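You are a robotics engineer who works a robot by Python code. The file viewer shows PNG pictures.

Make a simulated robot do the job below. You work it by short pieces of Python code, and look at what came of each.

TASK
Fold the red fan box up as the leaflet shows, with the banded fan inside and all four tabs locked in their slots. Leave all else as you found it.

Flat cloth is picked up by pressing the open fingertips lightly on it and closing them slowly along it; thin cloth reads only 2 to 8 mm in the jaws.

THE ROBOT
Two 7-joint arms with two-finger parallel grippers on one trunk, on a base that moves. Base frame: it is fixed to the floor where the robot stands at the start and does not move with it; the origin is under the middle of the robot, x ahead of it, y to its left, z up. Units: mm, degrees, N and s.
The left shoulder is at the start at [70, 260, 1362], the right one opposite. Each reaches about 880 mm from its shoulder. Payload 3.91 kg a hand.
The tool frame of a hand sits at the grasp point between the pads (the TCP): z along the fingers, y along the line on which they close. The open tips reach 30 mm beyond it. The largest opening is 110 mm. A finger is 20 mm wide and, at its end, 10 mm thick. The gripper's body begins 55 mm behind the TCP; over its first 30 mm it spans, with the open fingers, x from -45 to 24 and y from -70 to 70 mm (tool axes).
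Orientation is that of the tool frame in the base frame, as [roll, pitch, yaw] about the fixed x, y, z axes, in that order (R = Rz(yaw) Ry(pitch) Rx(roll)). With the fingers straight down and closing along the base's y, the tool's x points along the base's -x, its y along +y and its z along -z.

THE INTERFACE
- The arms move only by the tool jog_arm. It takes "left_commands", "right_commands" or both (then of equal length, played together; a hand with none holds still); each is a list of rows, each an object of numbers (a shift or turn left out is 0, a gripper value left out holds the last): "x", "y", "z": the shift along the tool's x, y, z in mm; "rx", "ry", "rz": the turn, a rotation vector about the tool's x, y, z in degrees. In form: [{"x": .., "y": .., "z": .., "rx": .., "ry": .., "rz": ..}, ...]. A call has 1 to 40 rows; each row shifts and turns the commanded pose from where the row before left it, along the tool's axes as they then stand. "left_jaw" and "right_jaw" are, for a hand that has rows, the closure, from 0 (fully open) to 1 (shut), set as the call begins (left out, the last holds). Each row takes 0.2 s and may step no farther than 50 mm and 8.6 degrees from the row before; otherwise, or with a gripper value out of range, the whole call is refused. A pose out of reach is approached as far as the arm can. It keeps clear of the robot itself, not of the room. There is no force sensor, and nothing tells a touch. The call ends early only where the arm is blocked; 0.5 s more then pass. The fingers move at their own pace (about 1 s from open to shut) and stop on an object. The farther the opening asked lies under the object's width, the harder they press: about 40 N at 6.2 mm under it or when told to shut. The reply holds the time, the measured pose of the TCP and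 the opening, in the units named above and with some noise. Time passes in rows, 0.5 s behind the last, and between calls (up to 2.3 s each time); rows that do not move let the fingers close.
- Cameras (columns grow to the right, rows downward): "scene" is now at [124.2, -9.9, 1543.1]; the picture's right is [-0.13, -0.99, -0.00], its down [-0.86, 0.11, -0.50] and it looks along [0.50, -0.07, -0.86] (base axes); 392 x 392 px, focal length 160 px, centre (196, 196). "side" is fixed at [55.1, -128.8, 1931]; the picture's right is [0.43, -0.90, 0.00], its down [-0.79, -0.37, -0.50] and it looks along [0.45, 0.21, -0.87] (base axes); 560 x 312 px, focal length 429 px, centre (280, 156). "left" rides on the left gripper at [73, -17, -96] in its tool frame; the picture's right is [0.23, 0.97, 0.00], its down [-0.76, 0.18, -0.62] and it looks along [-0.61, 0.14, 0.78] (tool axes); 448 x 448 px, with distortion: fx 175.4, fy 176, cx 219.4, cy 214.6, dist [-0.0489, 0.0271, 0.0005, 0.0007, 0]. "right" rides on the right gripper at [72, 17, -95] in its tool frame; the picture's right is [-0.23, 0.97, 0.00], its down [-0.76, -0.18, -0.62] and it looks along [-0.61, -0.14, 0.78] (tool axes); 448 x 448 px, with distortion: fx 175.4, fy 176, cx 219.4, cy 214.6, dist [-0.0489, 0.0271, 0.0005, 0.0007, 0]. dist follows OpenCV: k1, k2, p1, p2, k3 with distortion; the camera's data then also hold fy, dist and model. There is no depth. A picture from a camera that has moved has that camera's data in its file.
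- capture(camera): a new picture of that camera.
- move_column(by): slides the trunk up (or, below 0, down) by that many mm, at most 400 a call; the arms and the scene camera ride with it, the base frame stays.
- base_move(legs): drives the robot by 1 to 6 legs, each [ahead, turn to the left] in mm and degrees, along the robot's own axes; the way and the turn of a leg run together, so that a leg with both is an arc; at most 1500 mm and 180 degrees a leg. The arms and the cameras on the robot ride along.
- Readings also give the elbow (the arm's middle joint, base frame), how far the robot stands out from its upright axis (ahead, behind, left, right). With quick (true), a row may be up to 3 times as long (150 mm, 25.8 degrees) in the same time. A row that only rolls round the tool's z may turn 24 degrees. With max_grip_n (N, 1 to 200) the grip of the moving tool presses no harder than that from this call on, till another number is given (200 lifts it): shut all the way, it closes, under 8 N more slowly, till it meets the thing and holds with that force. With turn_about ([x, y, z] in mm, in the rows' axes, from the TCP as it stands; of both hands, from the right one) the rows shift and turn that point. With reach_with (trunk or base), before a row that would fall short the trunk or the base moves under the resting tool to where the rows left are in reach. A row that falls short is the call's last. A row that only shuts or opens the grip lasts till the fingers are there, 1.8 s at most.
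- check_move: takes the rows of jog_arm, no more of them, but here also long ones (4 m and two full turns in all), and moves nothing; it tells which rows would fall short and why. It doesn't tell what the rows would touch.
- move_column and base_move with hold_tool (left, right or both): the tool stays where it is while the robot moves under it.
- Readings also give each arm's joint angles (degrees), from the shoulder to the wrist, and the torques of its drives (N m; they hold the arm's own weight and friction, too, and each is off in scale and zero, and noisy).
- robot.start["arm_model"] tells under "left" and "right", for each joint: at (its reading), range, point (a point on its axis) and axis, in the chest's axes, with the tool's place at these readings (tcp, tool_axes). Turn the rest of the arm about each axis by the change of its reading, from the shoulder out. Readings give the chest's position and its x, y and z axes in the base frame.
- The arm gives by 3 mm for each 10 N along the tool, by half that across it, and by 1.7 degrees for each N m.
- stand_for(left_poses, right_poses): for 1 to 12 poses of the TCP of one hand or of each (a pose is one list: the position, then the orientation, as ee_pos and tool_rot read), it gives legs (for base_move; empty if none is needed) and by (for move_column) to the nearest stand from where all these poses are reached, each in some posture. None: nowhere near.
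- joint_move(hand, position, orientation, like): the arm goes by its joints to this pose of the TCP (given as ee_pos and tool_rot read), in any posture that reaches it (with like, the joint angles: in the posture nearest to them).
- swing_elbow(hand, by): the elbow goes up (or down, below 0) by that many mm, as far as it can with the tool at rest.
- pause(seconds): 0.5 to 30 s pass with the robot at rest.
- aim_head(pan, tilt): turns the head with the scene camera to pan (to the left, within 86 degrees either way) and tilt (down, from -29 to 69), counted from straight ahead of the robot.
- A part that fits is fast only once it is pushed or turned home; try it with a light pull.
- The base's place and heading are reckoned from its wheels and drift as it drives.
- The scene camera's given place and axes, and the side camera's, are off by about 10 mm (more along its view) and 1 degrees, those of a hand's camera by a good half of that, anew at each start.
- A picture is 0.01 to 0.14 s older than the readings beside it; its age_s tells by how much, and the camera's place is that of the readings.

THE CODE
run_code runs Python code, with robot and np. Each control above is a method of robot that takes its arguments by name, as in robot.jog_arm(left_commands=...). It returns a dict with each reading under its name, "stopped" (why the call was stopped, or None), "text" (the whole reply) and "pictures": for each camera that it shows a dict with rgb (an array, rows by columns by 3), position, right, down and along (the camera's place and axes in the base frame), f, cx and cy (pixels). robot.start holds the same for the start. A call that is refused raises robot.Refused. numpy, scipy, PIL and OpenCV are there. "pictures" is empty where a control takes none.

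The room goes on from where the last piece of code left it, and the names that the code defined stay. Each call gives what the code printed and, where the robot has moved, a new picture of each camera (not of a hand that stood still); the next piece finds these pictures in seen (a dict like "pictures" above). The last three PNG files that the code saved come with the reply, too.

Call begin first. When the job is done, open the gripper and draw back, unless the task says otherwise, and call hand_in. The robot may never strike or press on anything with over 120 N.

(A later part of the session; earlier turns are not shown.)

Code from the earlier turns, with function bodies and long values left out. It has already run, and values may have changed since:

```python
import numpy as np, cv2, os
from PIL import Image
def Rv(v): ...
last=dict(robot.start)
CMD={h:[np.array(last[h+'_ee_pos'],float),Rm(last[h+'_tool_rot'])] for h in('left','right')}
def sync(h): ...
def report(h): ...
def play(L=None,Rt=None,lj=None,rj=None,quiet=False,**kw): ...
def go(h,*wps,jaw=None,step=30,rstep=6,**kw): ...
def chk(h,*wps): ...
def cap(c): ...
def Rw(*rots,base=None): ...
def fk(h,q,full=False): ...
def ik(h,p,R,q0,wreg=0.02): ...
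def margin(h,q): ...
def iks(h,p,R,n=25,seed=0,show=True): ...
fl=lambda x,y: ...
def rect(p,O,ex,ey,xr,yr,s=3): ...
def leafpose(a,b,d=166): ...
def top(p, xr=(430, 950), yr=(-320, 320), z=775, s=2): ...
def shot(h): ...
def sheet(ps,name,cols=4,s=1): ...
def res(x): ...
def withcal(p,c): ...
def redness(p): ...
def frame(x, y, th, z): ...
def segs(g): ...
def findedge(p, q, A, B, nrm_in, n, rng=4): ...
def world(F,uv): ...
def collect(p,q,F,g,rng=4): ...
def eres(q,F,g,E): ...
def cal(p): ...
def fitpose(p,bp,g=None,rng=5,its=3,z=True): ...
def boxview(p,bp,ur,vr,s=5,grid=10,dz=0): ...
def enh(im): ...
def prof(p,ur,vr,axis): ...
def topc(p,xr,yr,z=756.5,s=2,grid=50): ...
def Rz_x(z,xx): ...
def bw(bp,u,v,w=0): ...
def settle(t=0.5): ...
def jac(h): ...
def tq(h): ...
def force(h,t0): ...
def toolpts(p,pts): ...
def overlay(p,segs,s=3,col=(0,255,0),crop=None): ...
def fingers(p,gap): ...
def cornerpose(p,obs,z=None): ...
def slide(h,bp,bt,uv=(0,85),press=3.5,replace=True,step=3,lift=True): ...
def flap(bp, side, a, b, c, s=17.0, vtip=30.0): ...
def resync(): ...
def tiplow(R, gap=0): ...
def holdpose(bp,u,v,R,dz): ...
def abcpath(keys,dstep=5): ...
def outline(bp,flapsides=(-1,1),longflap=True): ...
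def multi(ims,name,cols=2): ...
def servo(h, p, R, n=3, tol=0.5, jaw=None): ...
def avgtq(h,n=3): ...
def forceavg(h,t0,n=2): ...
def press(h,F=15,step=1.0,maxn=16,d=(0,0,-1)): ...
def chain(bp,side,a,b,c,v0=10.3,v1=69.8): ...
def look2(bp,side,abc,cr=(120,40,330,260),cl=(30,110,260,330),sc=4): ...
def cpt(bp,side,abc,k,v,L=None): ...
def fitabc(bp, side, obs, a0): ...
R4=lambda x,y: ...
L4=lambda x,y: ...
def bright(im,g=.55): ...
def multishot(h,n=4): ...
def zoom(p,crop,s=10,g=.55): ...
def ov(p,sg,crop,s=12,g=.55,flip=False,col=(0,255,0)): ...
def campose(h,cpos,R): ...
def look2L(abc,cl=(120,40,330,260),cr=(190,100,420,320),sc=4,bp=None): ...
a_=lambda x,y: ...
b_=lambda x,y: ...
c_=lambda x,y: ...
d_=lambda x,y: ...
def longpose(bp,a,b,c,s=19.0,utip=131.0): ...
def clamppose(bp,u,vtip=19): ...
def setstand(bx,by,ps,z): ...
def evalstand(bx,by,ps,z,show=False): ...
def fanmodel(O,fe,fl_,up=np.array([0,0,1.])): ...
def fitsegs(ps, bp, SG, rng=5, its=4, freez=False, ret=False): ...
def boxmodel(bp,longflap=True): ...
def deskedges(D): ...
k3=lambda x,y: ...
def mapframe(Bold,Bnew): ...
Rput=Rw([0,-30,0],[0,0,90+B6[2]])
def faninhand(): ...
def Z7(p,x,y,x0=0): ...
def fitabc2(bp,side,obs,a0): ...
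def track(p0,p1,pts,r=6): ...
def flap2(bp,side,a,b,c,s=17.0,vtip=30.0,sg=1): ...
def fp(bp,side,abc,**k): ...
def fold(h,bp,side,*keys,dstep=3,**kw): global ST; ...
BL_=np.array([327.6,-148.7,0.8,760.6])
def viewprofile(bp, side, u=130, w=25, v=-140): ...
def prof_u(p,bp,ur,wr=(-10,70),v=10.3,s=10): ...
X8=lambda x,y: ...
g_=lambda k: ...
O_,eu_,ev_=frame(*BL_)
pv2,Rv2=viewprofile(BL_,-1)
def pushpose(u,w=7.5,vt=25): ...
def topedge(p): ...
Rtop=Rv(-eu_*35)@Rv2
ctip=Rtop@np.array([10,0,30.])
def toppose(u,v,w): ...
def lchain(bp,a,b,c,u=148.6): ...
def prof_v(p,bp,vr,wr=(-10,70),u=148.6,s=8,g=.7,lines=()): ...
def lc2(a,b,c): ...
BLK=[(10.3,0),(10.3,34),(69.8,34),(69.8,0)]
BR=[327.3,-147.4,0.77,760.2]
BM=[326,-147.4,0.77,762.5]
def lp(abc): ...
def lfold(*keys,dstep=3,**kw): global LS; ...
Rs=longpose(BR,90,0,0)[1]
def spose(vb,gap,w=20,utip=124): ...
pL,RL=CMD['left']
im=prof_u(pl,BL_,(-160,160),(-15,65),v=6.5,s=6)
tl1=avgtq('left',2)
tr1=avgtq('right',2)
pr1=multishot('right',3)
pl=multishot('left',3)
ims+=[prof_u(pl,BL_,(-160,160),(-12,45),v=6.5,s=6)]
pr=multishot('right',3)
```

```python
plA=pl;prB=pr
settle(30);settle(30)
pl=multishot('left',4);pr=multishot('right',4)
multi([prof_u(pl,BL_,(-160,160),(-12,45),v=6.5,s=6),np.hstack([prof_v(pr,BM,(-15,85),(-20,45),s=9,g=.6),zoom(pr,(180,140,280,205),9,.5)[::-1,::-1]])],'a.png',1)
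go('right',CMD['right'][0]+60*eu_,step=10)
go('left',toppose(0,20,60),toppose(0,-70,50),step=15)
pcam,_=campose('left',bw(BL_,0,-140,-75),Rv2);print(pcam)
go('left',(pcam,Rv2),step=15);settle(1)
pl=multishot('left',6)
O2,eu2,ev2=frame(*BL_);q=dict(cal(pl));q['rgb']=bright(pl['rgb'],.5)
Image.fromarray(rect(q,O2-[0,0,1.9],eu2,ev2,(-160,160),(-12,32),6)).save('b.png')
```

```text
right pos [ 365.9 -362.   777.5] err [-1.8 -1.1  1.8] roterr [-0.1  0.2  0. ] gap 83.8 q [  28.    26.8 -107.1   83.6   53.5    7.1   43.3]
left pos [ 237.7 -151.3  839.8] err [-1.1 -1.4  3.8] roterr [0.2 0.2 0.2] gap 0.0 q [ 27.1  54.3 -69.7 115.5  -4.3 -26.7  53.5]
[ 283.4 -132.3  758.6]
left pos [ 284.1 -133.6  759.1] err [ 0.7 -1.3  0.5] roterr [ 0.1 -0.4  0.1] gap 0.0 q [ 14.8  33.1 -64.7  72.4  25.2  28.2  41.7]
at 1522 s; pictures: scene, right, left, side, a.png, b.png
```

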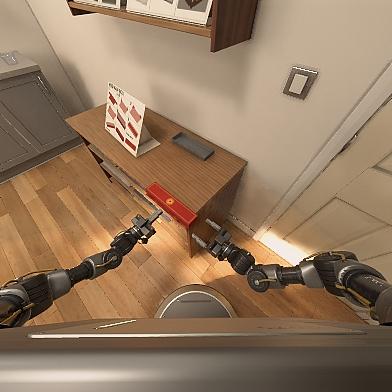

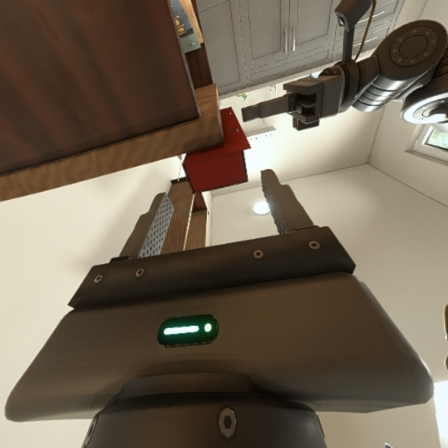

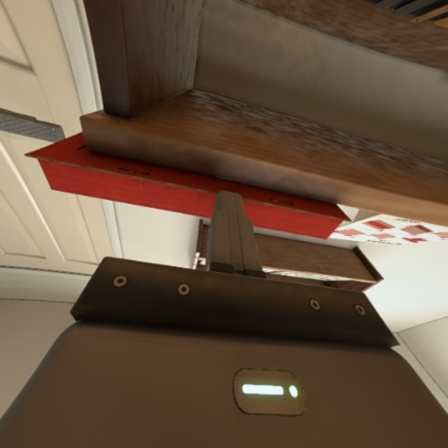

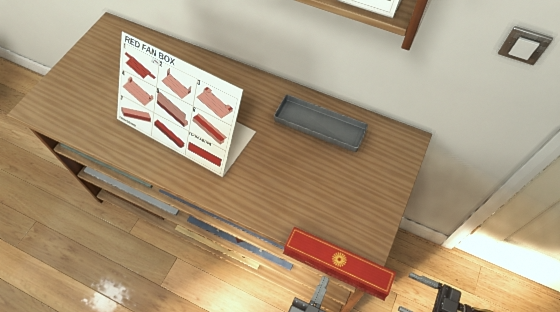

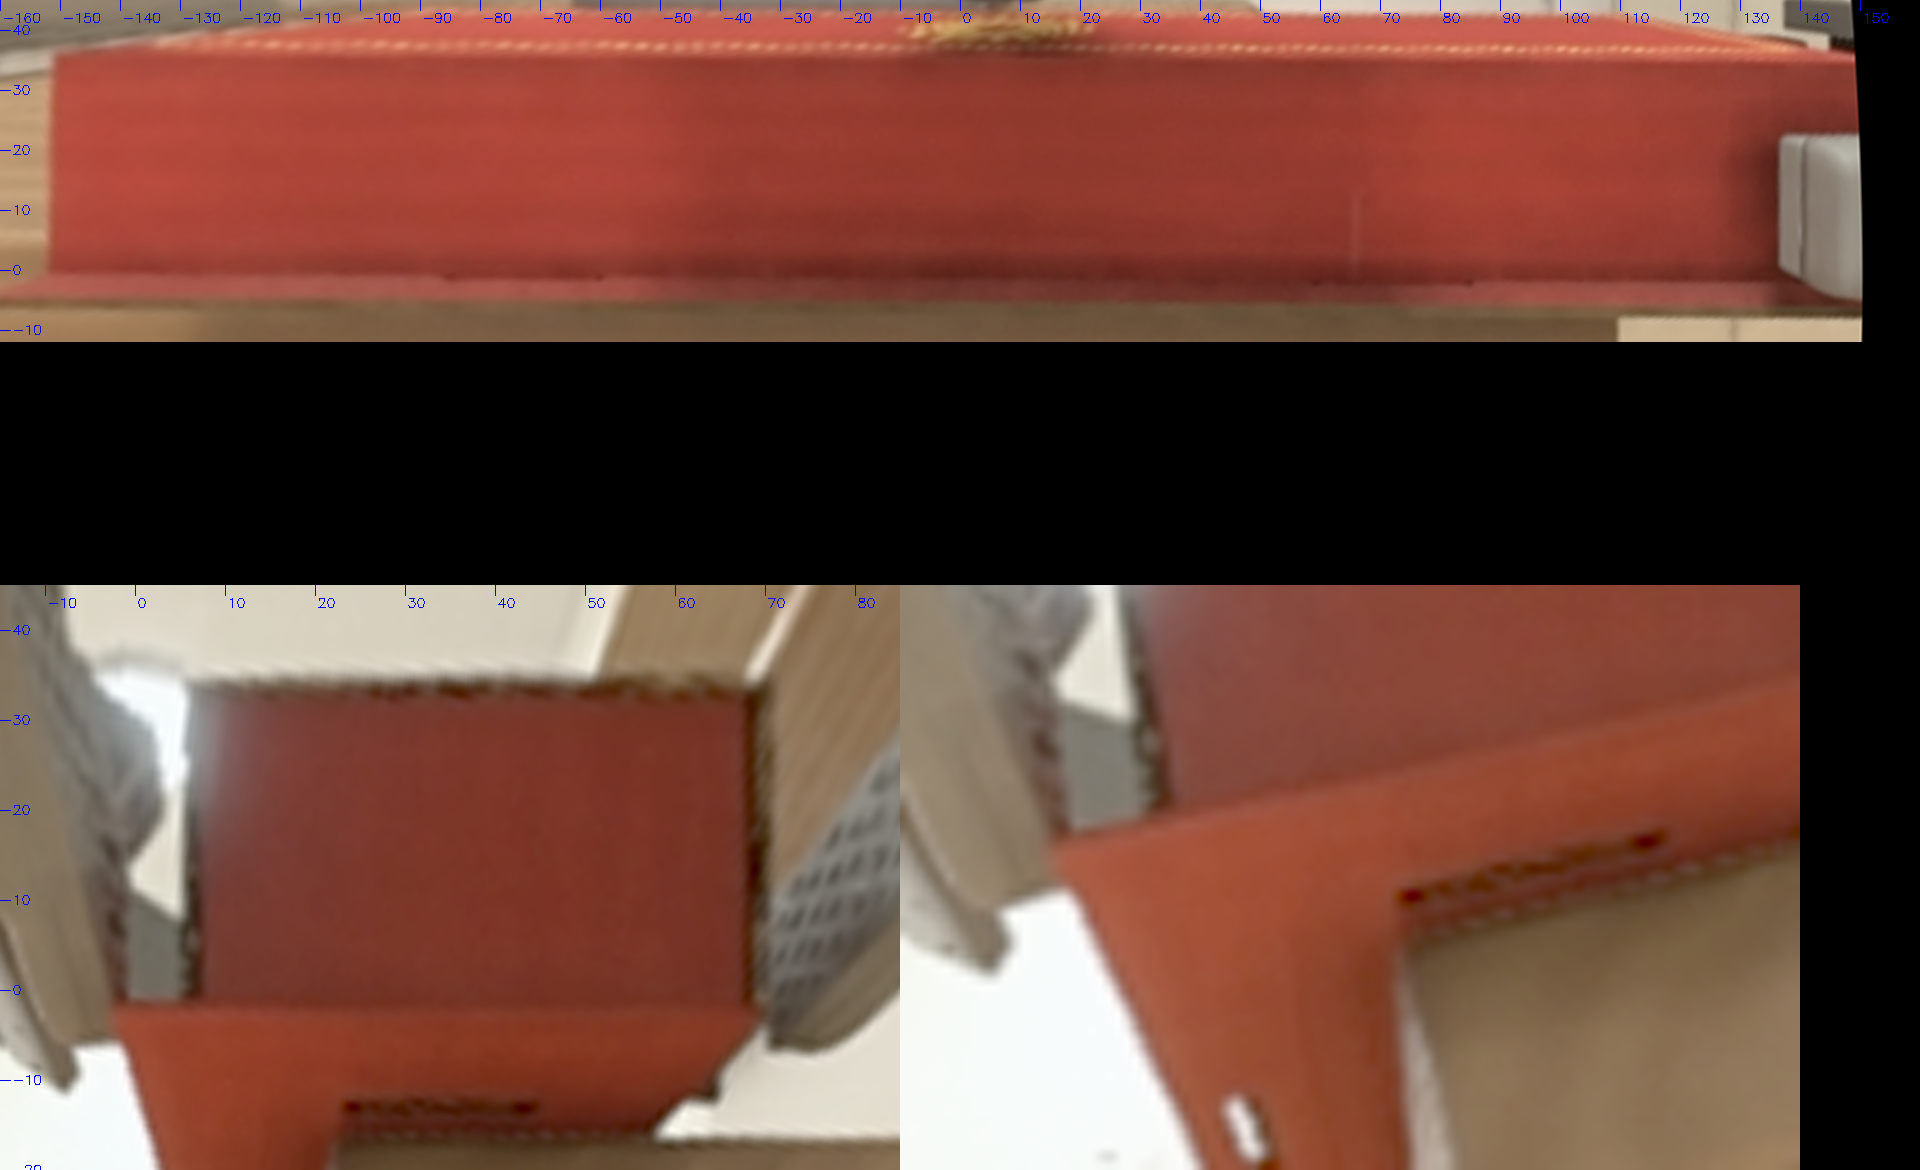

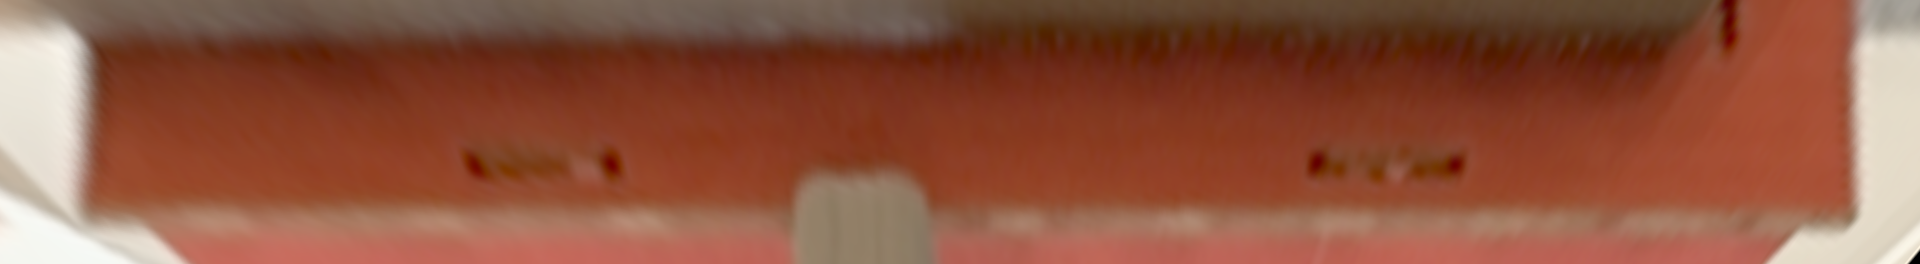

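```python
st=robot.start['pictures'];pd=cap('side')
multi([cv2.resize(st['side']['rgb'],None,fx=1.7,fy=1.7),cv2.resize(pd['rgb'],None,fx=1.7,fy=1.7)],'a.png',2)
pg=bw(BR,70,39,37)
for d in [(85,80),(85,110),(110,130),(120,170)]:
    print(d);chk('right',(bw(BR,215,39,140),Rs),(pg+[0,0,80],Rput),(pg,Rput),(pg+[d[0],d[1],0],Rput),(pg+[d[0],d[1],70],Rput))
```

```text
(85, 80)
every row is in reach
(85, 110)
every row is in reach
(110, 130)
every row is in reach
(120, 170)
right hand would fall short: row 4, 5 (row 4: joint 2, 3 at its end (1 is at the shoulder); short by 43.0 mm and 0.0 degrees; the last pose is in reach with the trunk moved by -50.0 mm; with reach_with the robot looks for a place from which the rows are in reach)
at 1522 s; pictures: scene, side, a.png
```

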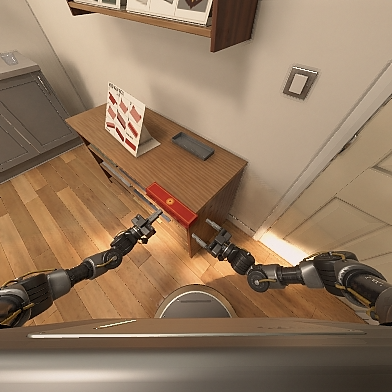

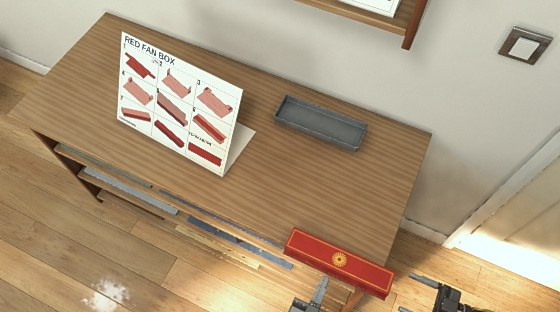

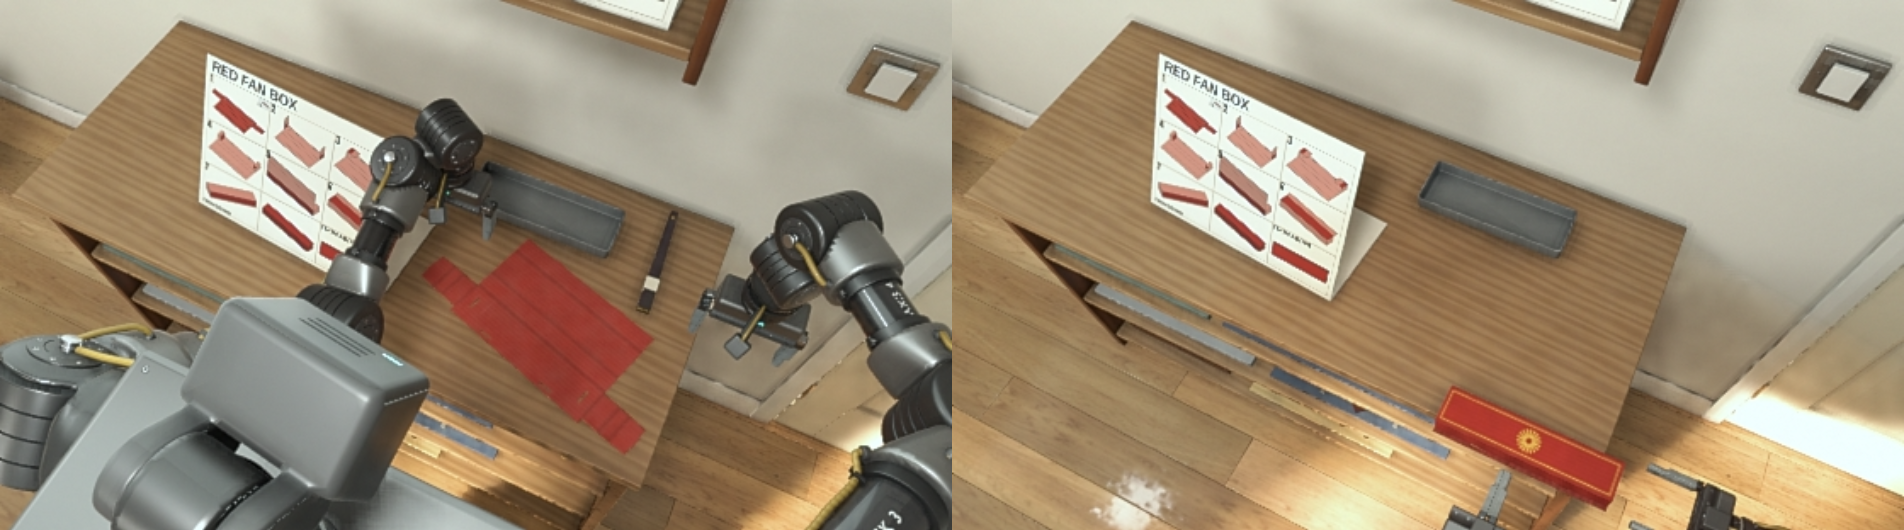

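```python
go('left',CMD['left'][0]+[-50,60,30],step=20,quiet=True)
go('right',(bw(BR,215,39,140),Rs),(pg+[0,0,80],Rput),jaw=1-90/110,rstep=8)
go('right',pg+[0,0,25],step=12,quiet=True);go('right',pg,step=6);settle(.5)
pr0=multishot('right',2);tr0=avgtq('right',2)
go('right',pg,jaw=1-70/110,quiet=True);settle(.7);print(last['right_finger_gap'],forceavg('right',tr0,1))
go('right',pg,jaw=1-64.5/110,quiet=True);settle(1);print(last['right_finger_gap'],forceavg('right',tr0,1))
pr1=multishot('right',2);pl=multishot('left',2)
multi([zoom(pr0,(100,60,340,270),3,.7),zoom(pr1,(100,60,340,270),3,.7),prof_u(pl,BL_,(-160,160),(-12,60),v=6.5,s=4)[:,500:]],'a.png',2)
```

```text
right pos [ 364.4 -216.5  878.1] err [-2.8  0.4  0.9] roterr [-0.   0.4 -0. ] gap 89.7 q [ 74.7   5.8 -98.4  92.  -52.7 -31.4 116.2]
right pos [ 365.  -216.7  799.3] err [-2.2  0.2  2.1] roterr [-0.   0.4  0.2] gap 89.7 q [  66.6    5.  -103.2   82.3  -40.3  -31.7  103.9]
69.8 [-0.2  0.9 -0.6]
65.6 [ 0.1 -0.9  0.9]
at 1535 s; pictures: scene, right, left, side, a.png
```

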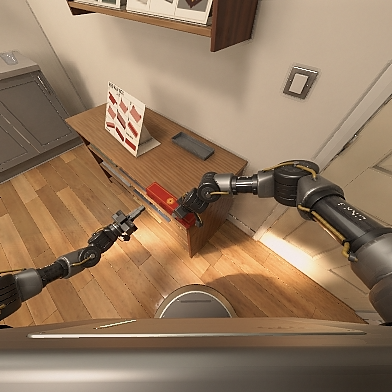

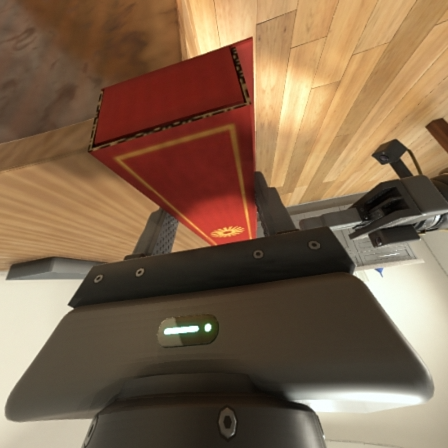

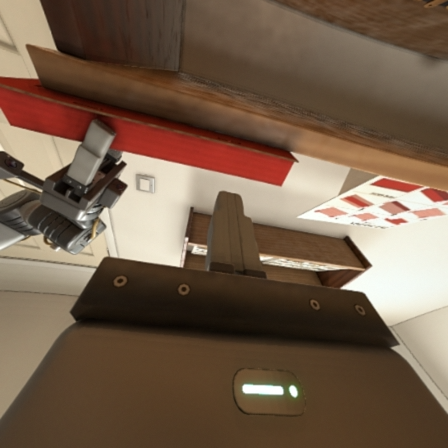

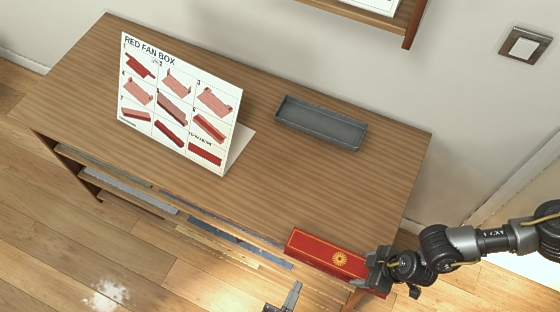

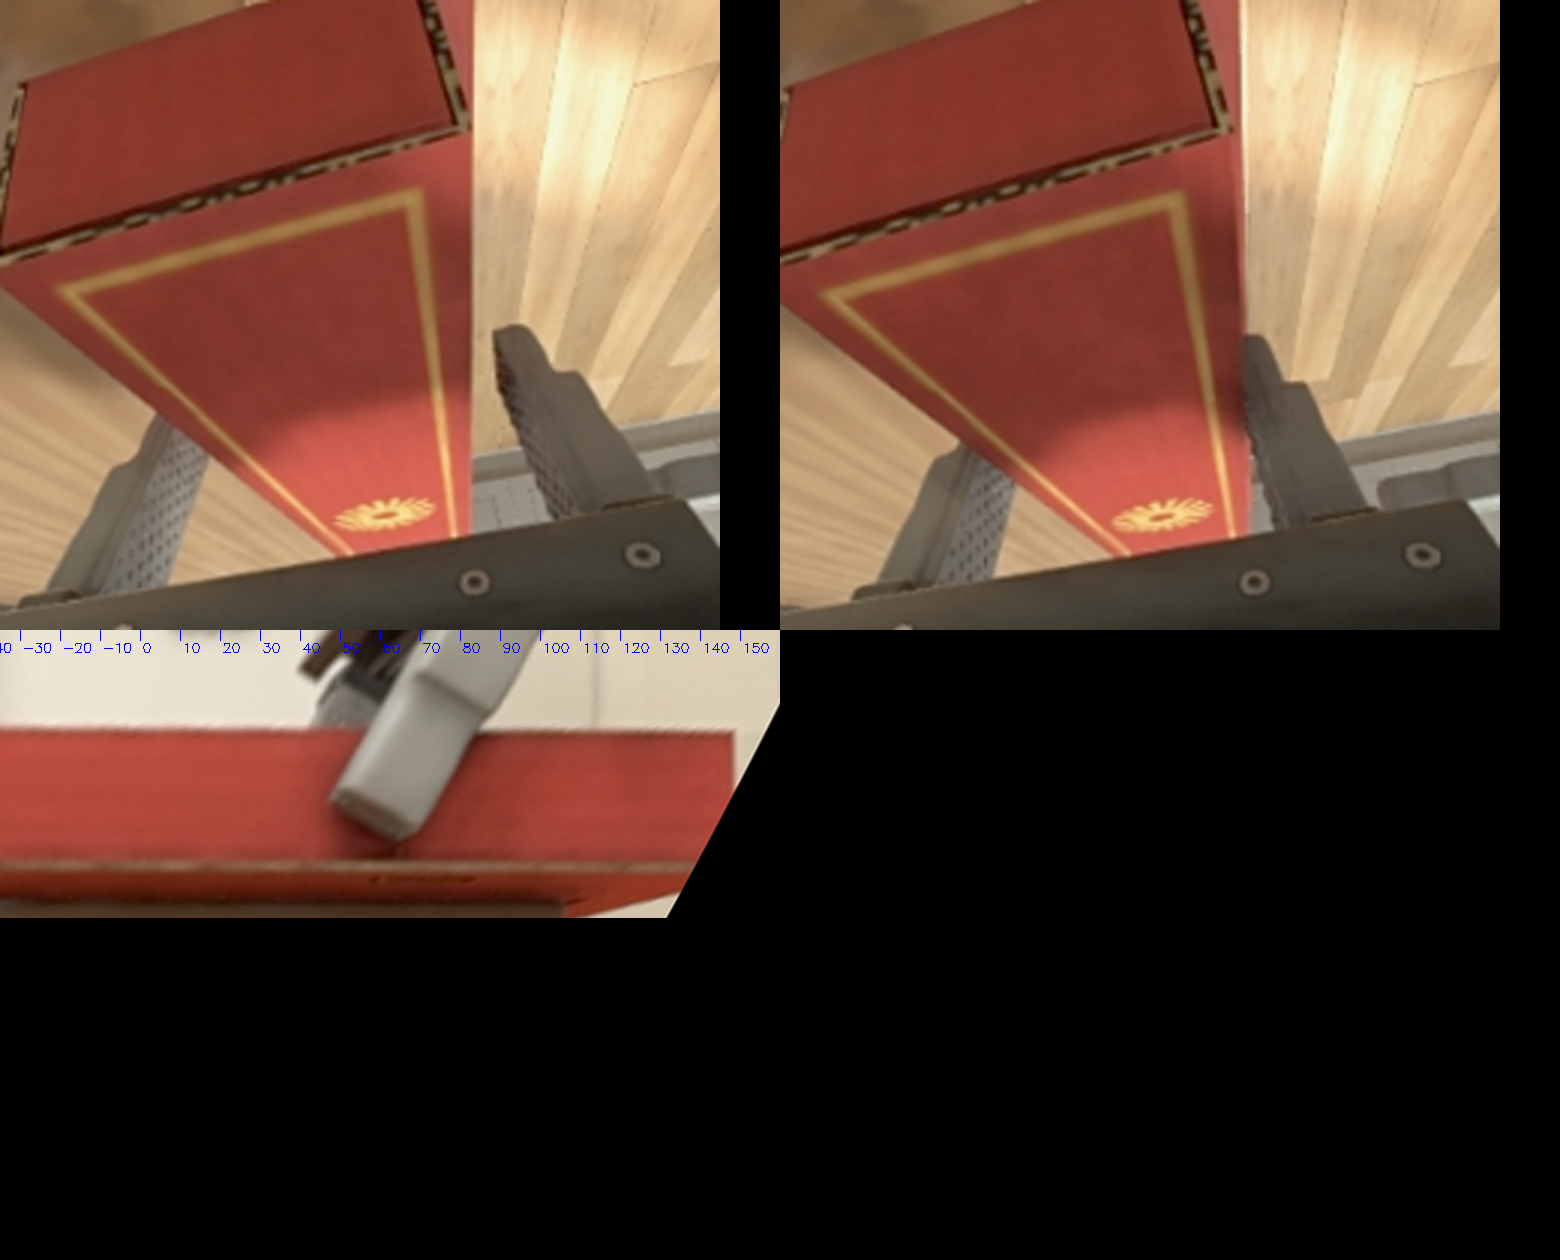

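```python
go('right',pg+[-12,30,-0.7],step=4);settle(.5)
B8=[BL_[0]-12-1.5,BL_[1]+30,BL_[2],BL_[3]]
Rup=Rv(eu_*15)@Rv2;print(Rup[:,2])
pcam,_=campose('left',bw(B8,-130,-112,-112),Rup);print(pcam,pcam+30*Rup[:,2],bw(B8,-130,0,0))
go('left',(pcam-[30,0,0],Rup),(pcam,Rup),step=15);settle(1)
pl=multishot('left',8)
O2,eu2,ev2=frame(*B8);q=dict(cal(pl));q['rgb']=bright(pl['rgb'],.5)
multi([zoom(pl,(130,130,290,220),6,.5)[::-1,::-1],rect(q,O2-[0,0,1.9],eu2,ev2,(-160,-45),(-12,50),8)],'a.png',2)
```

```text
right pos [ 353.4 -187.2  798.9] err [-1.8 -0.3  2.4] roterr [-0.1  0.4  0.2] gap 65.6 q [  67.     0.  -103.1   75.5  -40.7  -29.2  103.7]
[1.  0.  0.3]
[273.9  27.8 744. ] [302.9  28.2 751.7] [312.3  11.3 760.6]
left pos [244.4  13.1 752.8] err [-29.5 -14.7   8.8] roterr [ 0.1  1.8 -0.3] gap 0.0 q [ 30.   18.9 -41.8  12.   -0.2  81.1  33.5]
at 1541 s; pictures: scene, right, left, side, a.png
```

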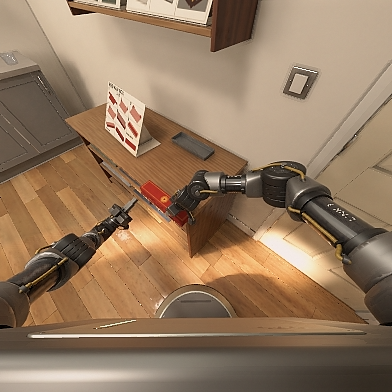

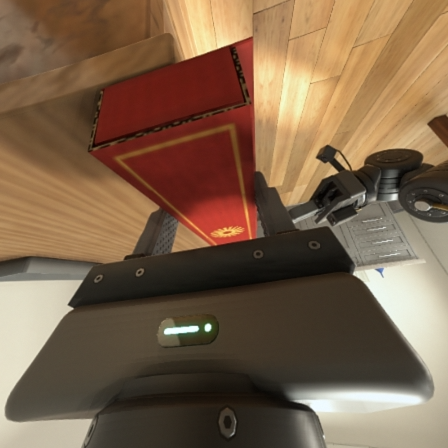

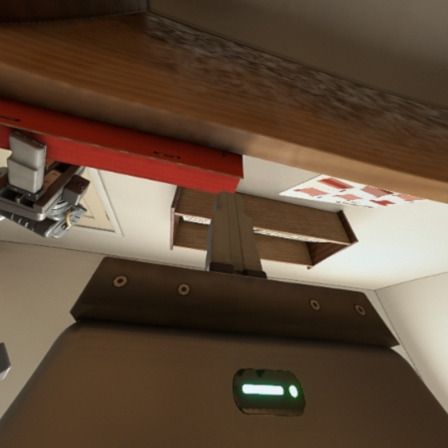

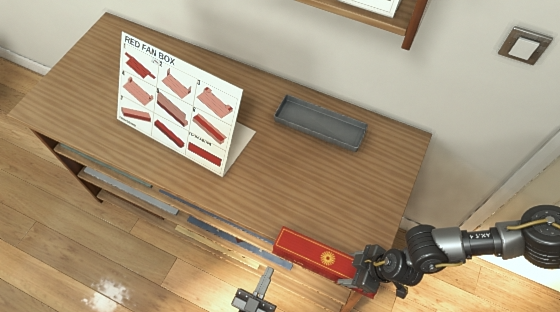

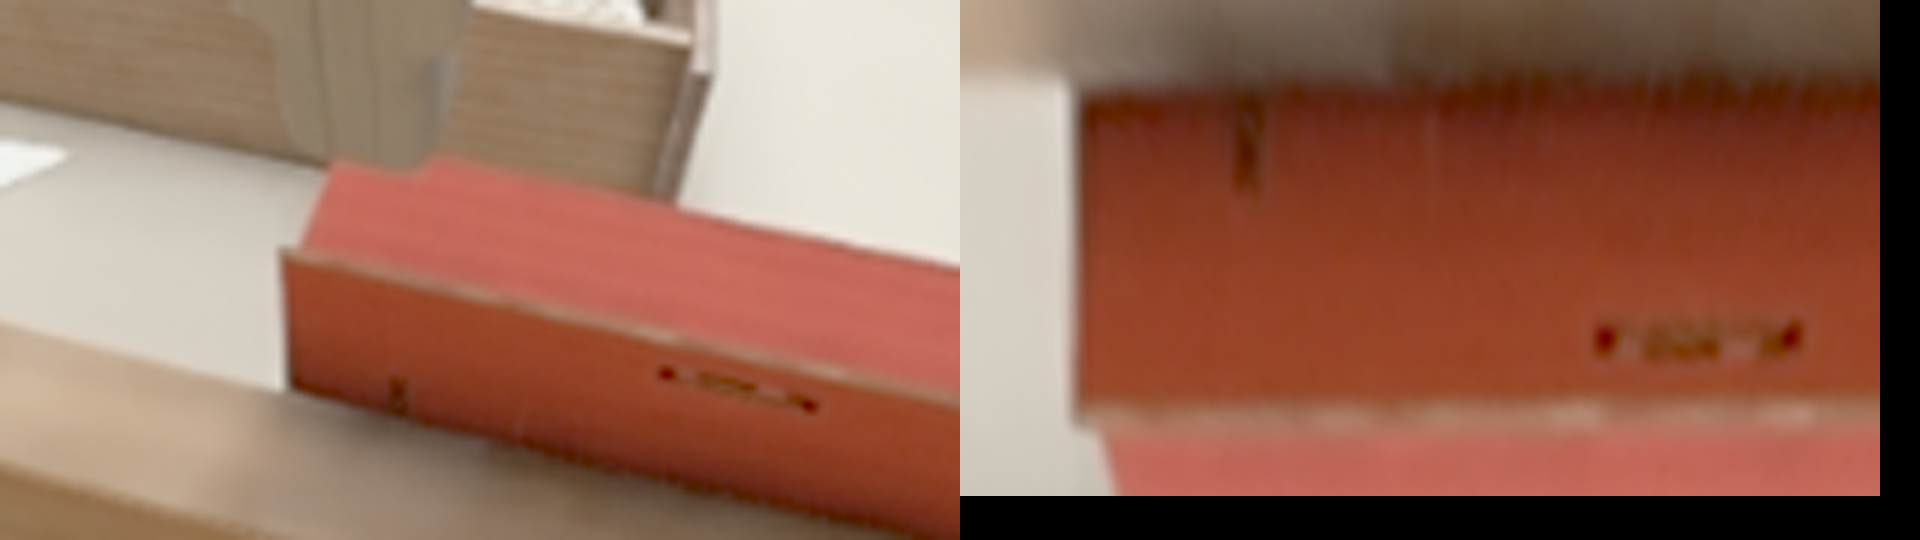

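```python
settle();sync('left')
p,R=CMD['left'];go('left',p+[-40,-40,50],(bw(BL_,-100,-130,110),Rv2),step=20)
go('right',pg+[30,45,-0.7],pg+[100,120,-0.7],step=6);settle(.5)
go('right',CMD['right'][0],jaw=1-90/110);settle(1)
go('right',CMD['right'][0]+[0,0,70],step=10);settle(.5)
pr=multishot('right',3);pl=multishot('left',3)
B9=[BL_[0]+100-1.5,BL_[1]+120,BL_[2],BL_[3]]
multi([zoom(pr,(60,0,360,260),3,.7),zoom(pl,(60,0,400,260),3,.7)[::-1,::-1]],'a.png',2)
```

```text
left pos [195.3 -51.8 869.3] err [-0.9 -1.3 -1.3] roterr [0.1 0.1 0.4] gap 0.0 q [ -1.1  47.3 -29.6  94.4  -0.6  25.2  38.7]
right pos [465.  -95.9 798.7] err [-2.2  1.   2.2] roterr [-0.2  0.5  0.2] gap 65.6 q [  67.7  -19.8 -109.5   14.4  -37.     9.9   84.5]
right pos [464.7 -96.3 799. ] err [-2.5  0.6  2.5] roterr [ 0.  -0.   0.1] gap 89.7 q [  67.7  -18.3 -107.    17.5  -37.1    6.7   83.3]
right pos [466.6 -95.7 867.8] err [-0.6  1.2  1.3] roterr [ 0.1  0.1 -0. ] gap 89.7 q [ 72.9  -8.7 -91.4  39.3 -47.   -9.2  83.1]
at 1554 s; pictures: scene, right, left, side
```

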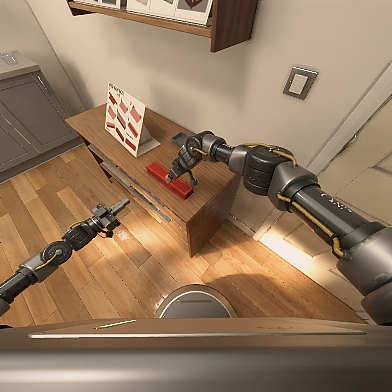

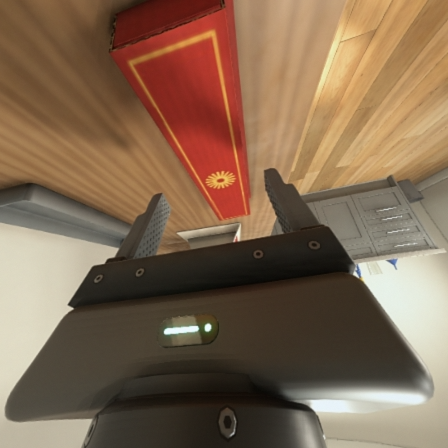

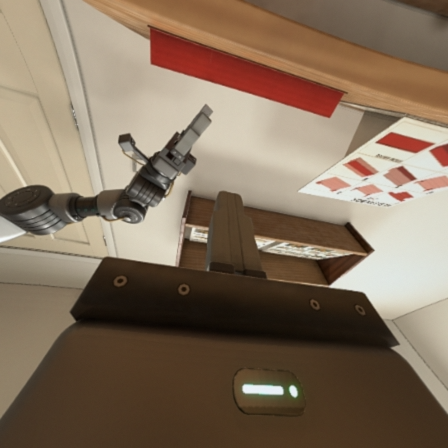

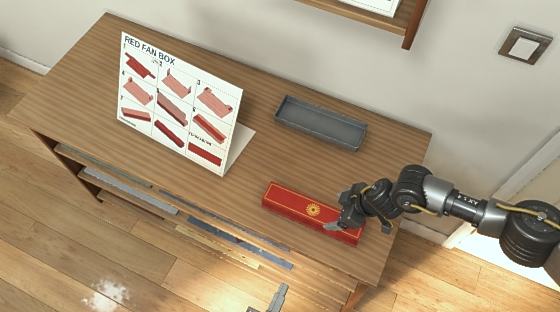

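```python
go('right',CMD['right'][0]+[-20,-60,50],bw(BR,260,20,190),step=25)
tp9=lambda u,v,w:bw(B9,u,v,w)-ctip
chk('left',(tp9(0,-70,80),Rtop),(tp9(0,27,50),Rtop),(tp9(0,27,30),Rtop))
go('left',(tp9(0,-70,80),Rtop),step=20,rstep=8,quiet=True);go('left',tp9(0,27,58),tp9(0,27,45),step=10);settle(1)
pl=multishot('left',4)
Image.fromarray(prof_u(pl,B9,(-160,160),(-12,50),v=6.5,s=6)).save('a.png')
```

```text
right pos [ 348.4 -407.3  954.4] err [-2.4 -0.2  4.2] roterr [0.1 0.3 0.1] gap 89.7 q [  86.8   17.2 -106.4  139.1  -68.8  -43.5  156.8]
every row is in reach
left pos [433.7 -28.4 831.3] err [-0.6  0.2  0.3] roterr [0.1 0.  0.3] gap 0.0 q [ 41.5  25.6 -48.3  67.3 -31.1 -12.5  43.8]
at 1563 s; pictures: scene, right, left, side, a.png
```

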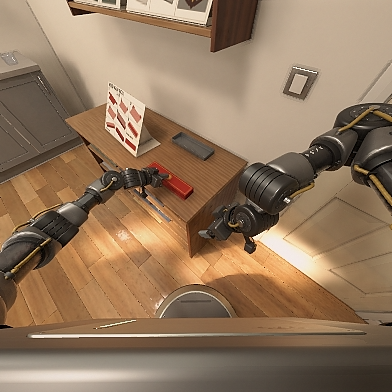

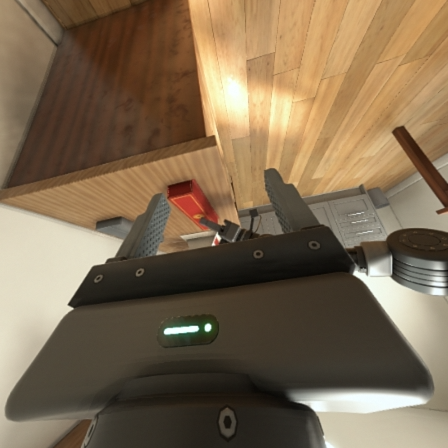

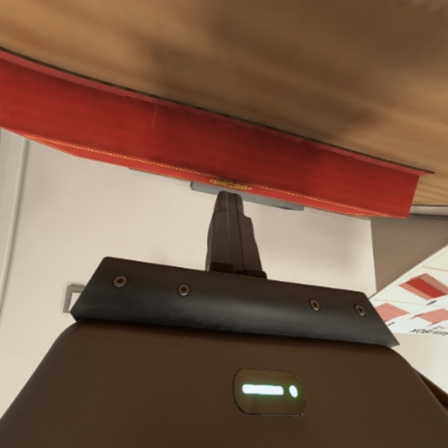

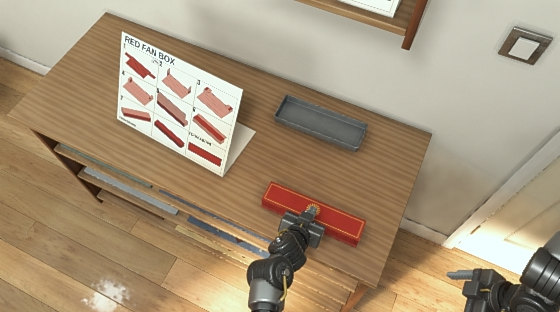

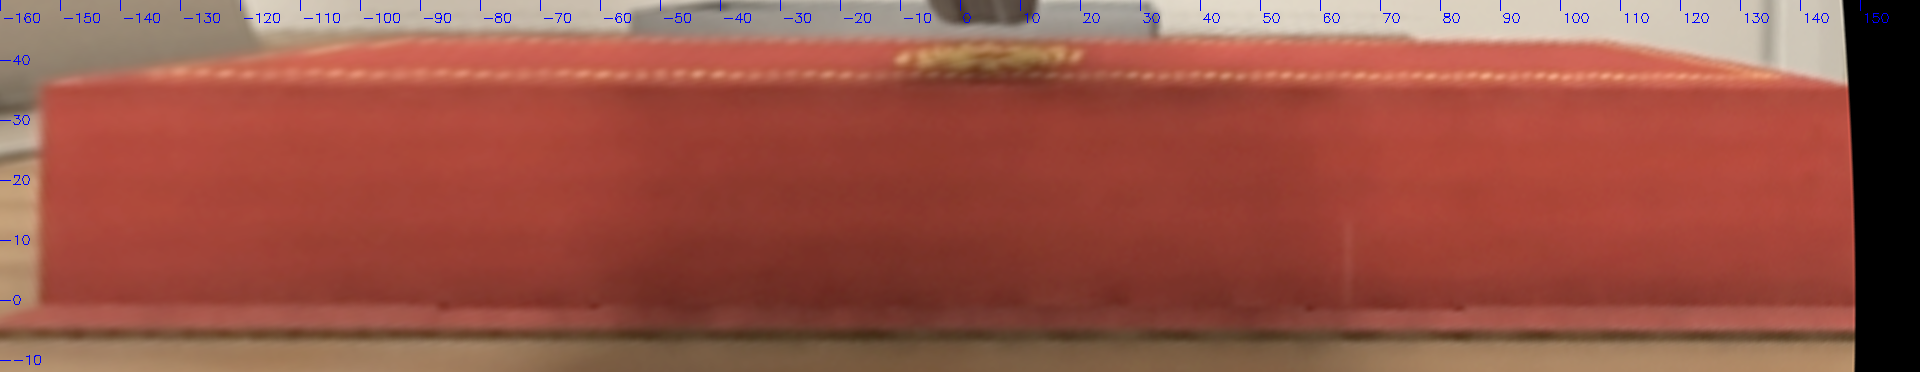

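```python
plA=pl
for i in range(6): settle(30)
pl=multishot('left',4);q=dict(plA);q['rgb']=pl['rgb']
multi([prof_u(plA,B9,(-160,160),(-12,50),v=6.5,s=6),prof_u(q,B9,(-160,160),(-12,50),v=6.5,s=6)],'a.png',1)
```

```text
at 1743 s; pictures: scene, side, a.png
```

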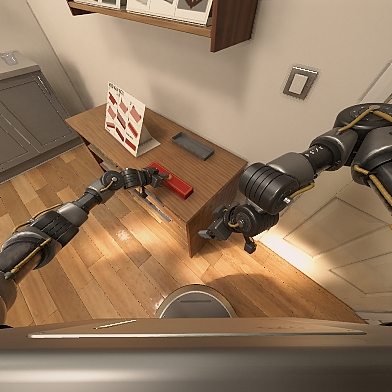

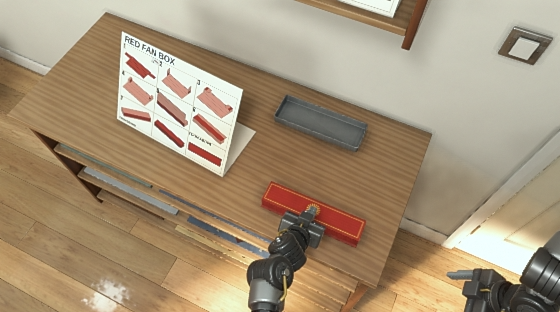

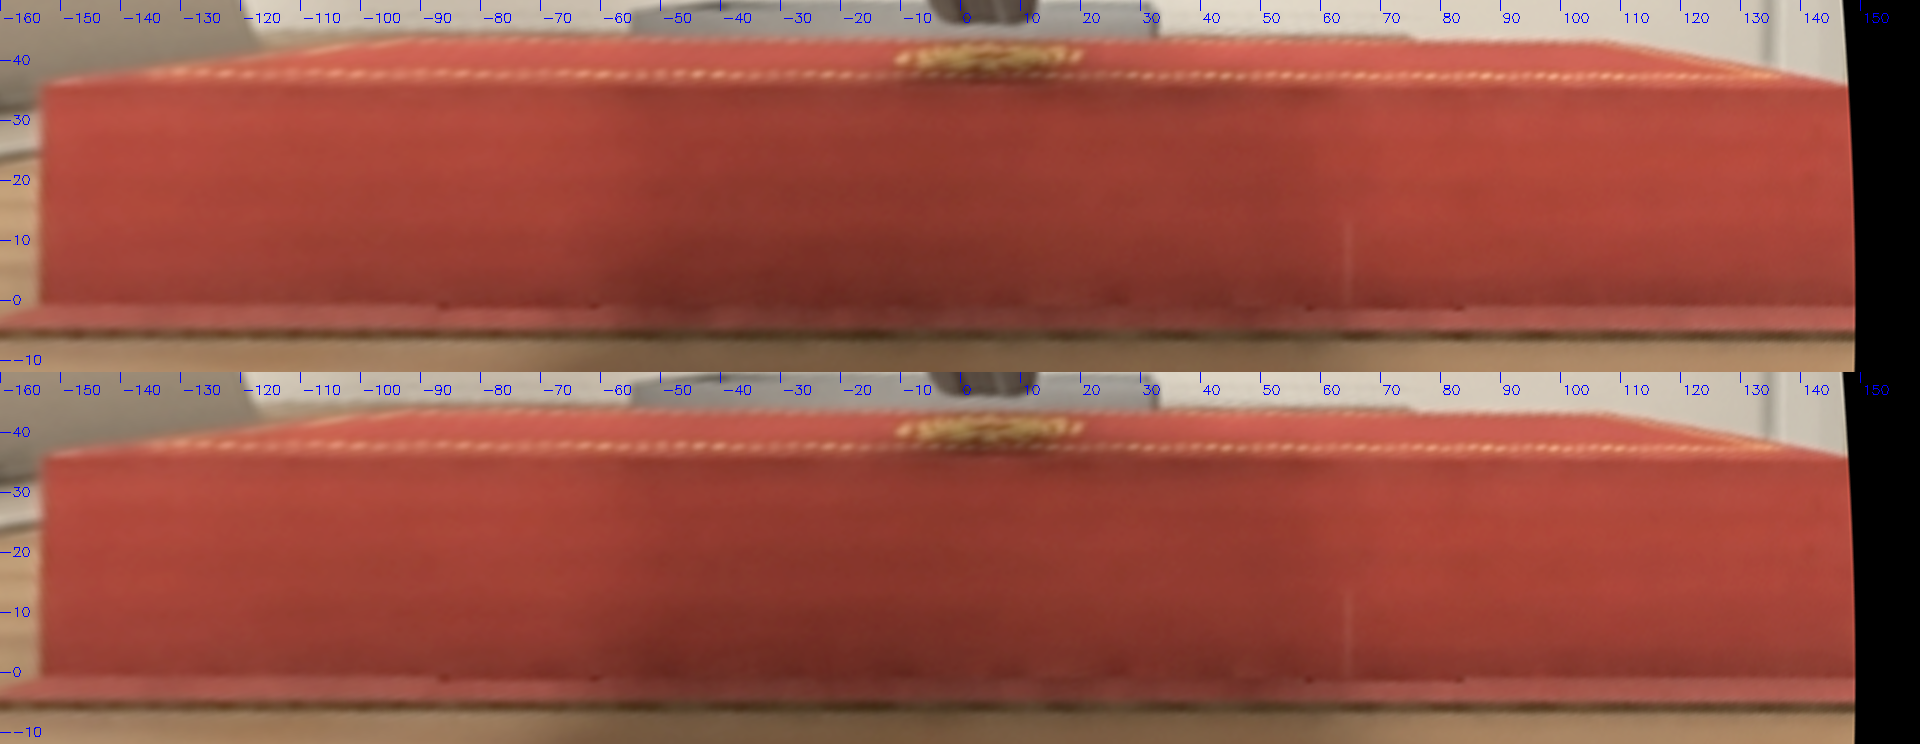

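```python
go('left',tp9(0,10,80),tp9(0,-200,160),step=20,quiet=True)
go('left',CMD['left'][0],jaw=0);go('right',CMD['right'][0],jaw=0);settle(1.5)
pl=multishot('left',3);pd=cap('side')
multi([zoom(pl,(90,20,370,230),3,.7)[::-1,::-1],cv2.resize(pd['rgb'],None,fx=2,fy=2,interpolation=cv2.INTER_CUBIC)[:,150:]],'a.png',2)
print(last['left_finger_gap'],last['right_finger_gap'])
```

```text
left pos [206.8 -30.8 945.1] err [-0.5  1.  -0.9] roterr [-0.2  0.3  0.5] gap 109.9 q [ 22.2  61.8 -33.  114.2 -37.3 -12.9  66.3]
right pos [ 348.7 -406.8  954.2] err [-2.1  0.3  4. ] roterr [-0.   0.1 -0. ] gap 109.6 q [  87.3   17.2 -106.2  139.3  -68.9  -42.9  157.1]
109.9 109.6
at 1750 s; pictures: scene, right, left, side, a.png
```

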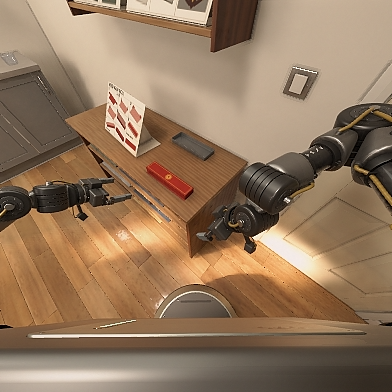

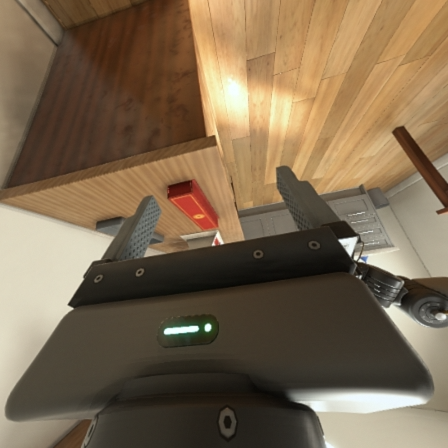

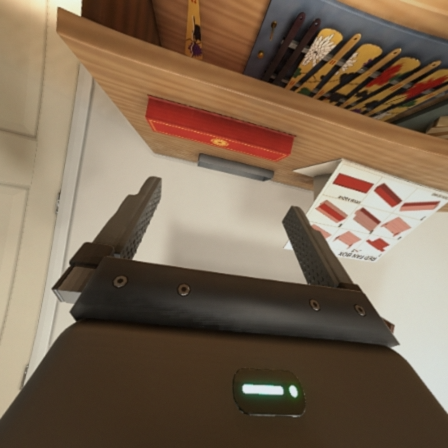

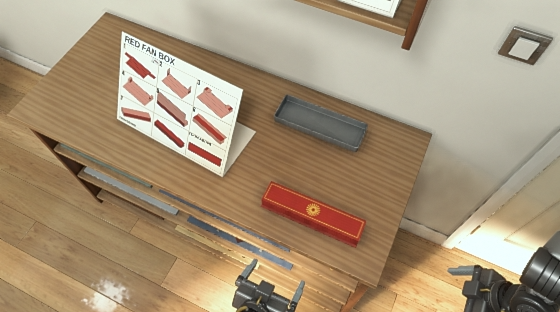

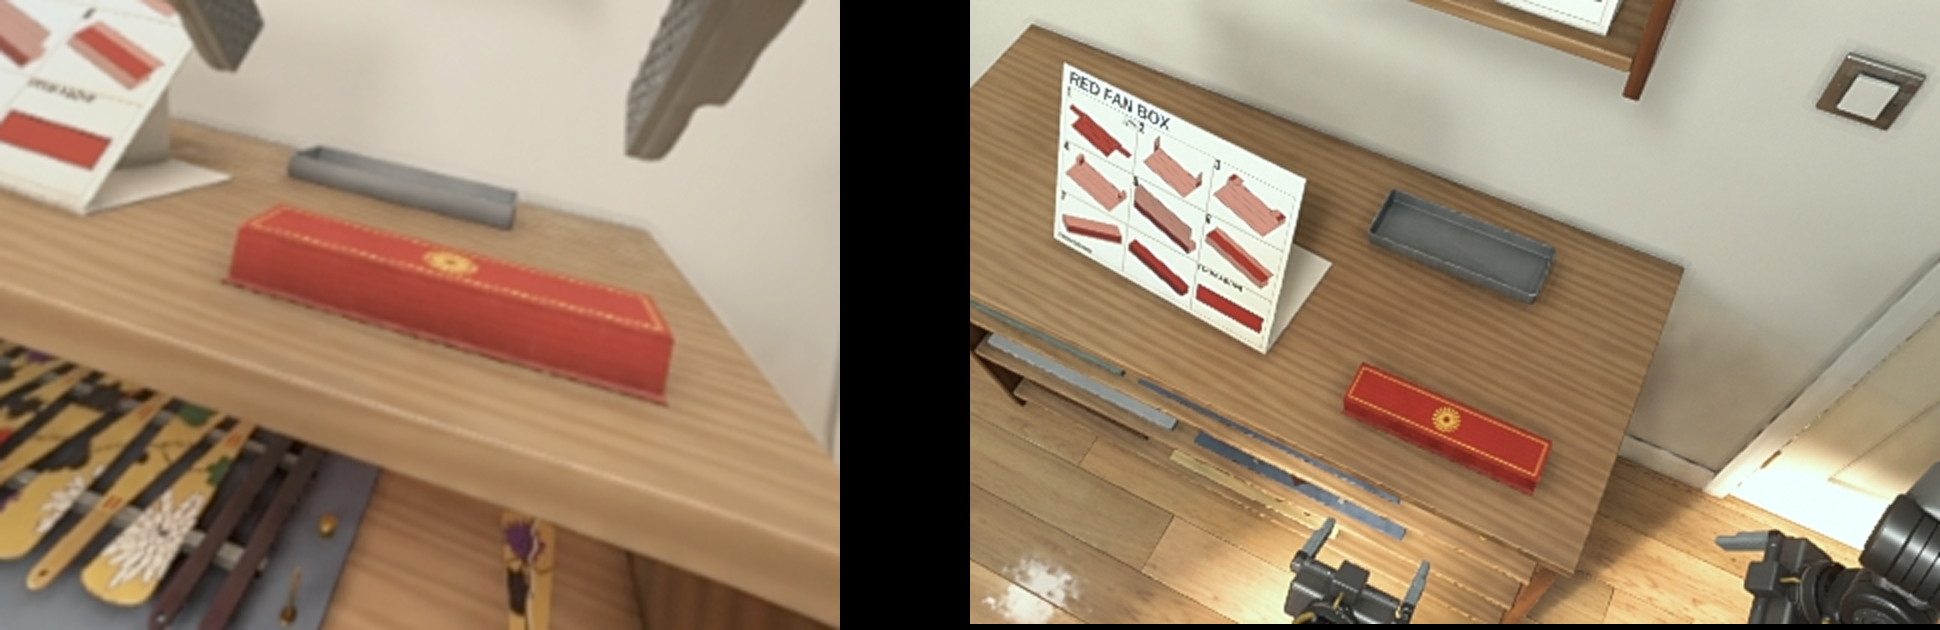

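Request:
hand_in()

```text
Handed in.
```

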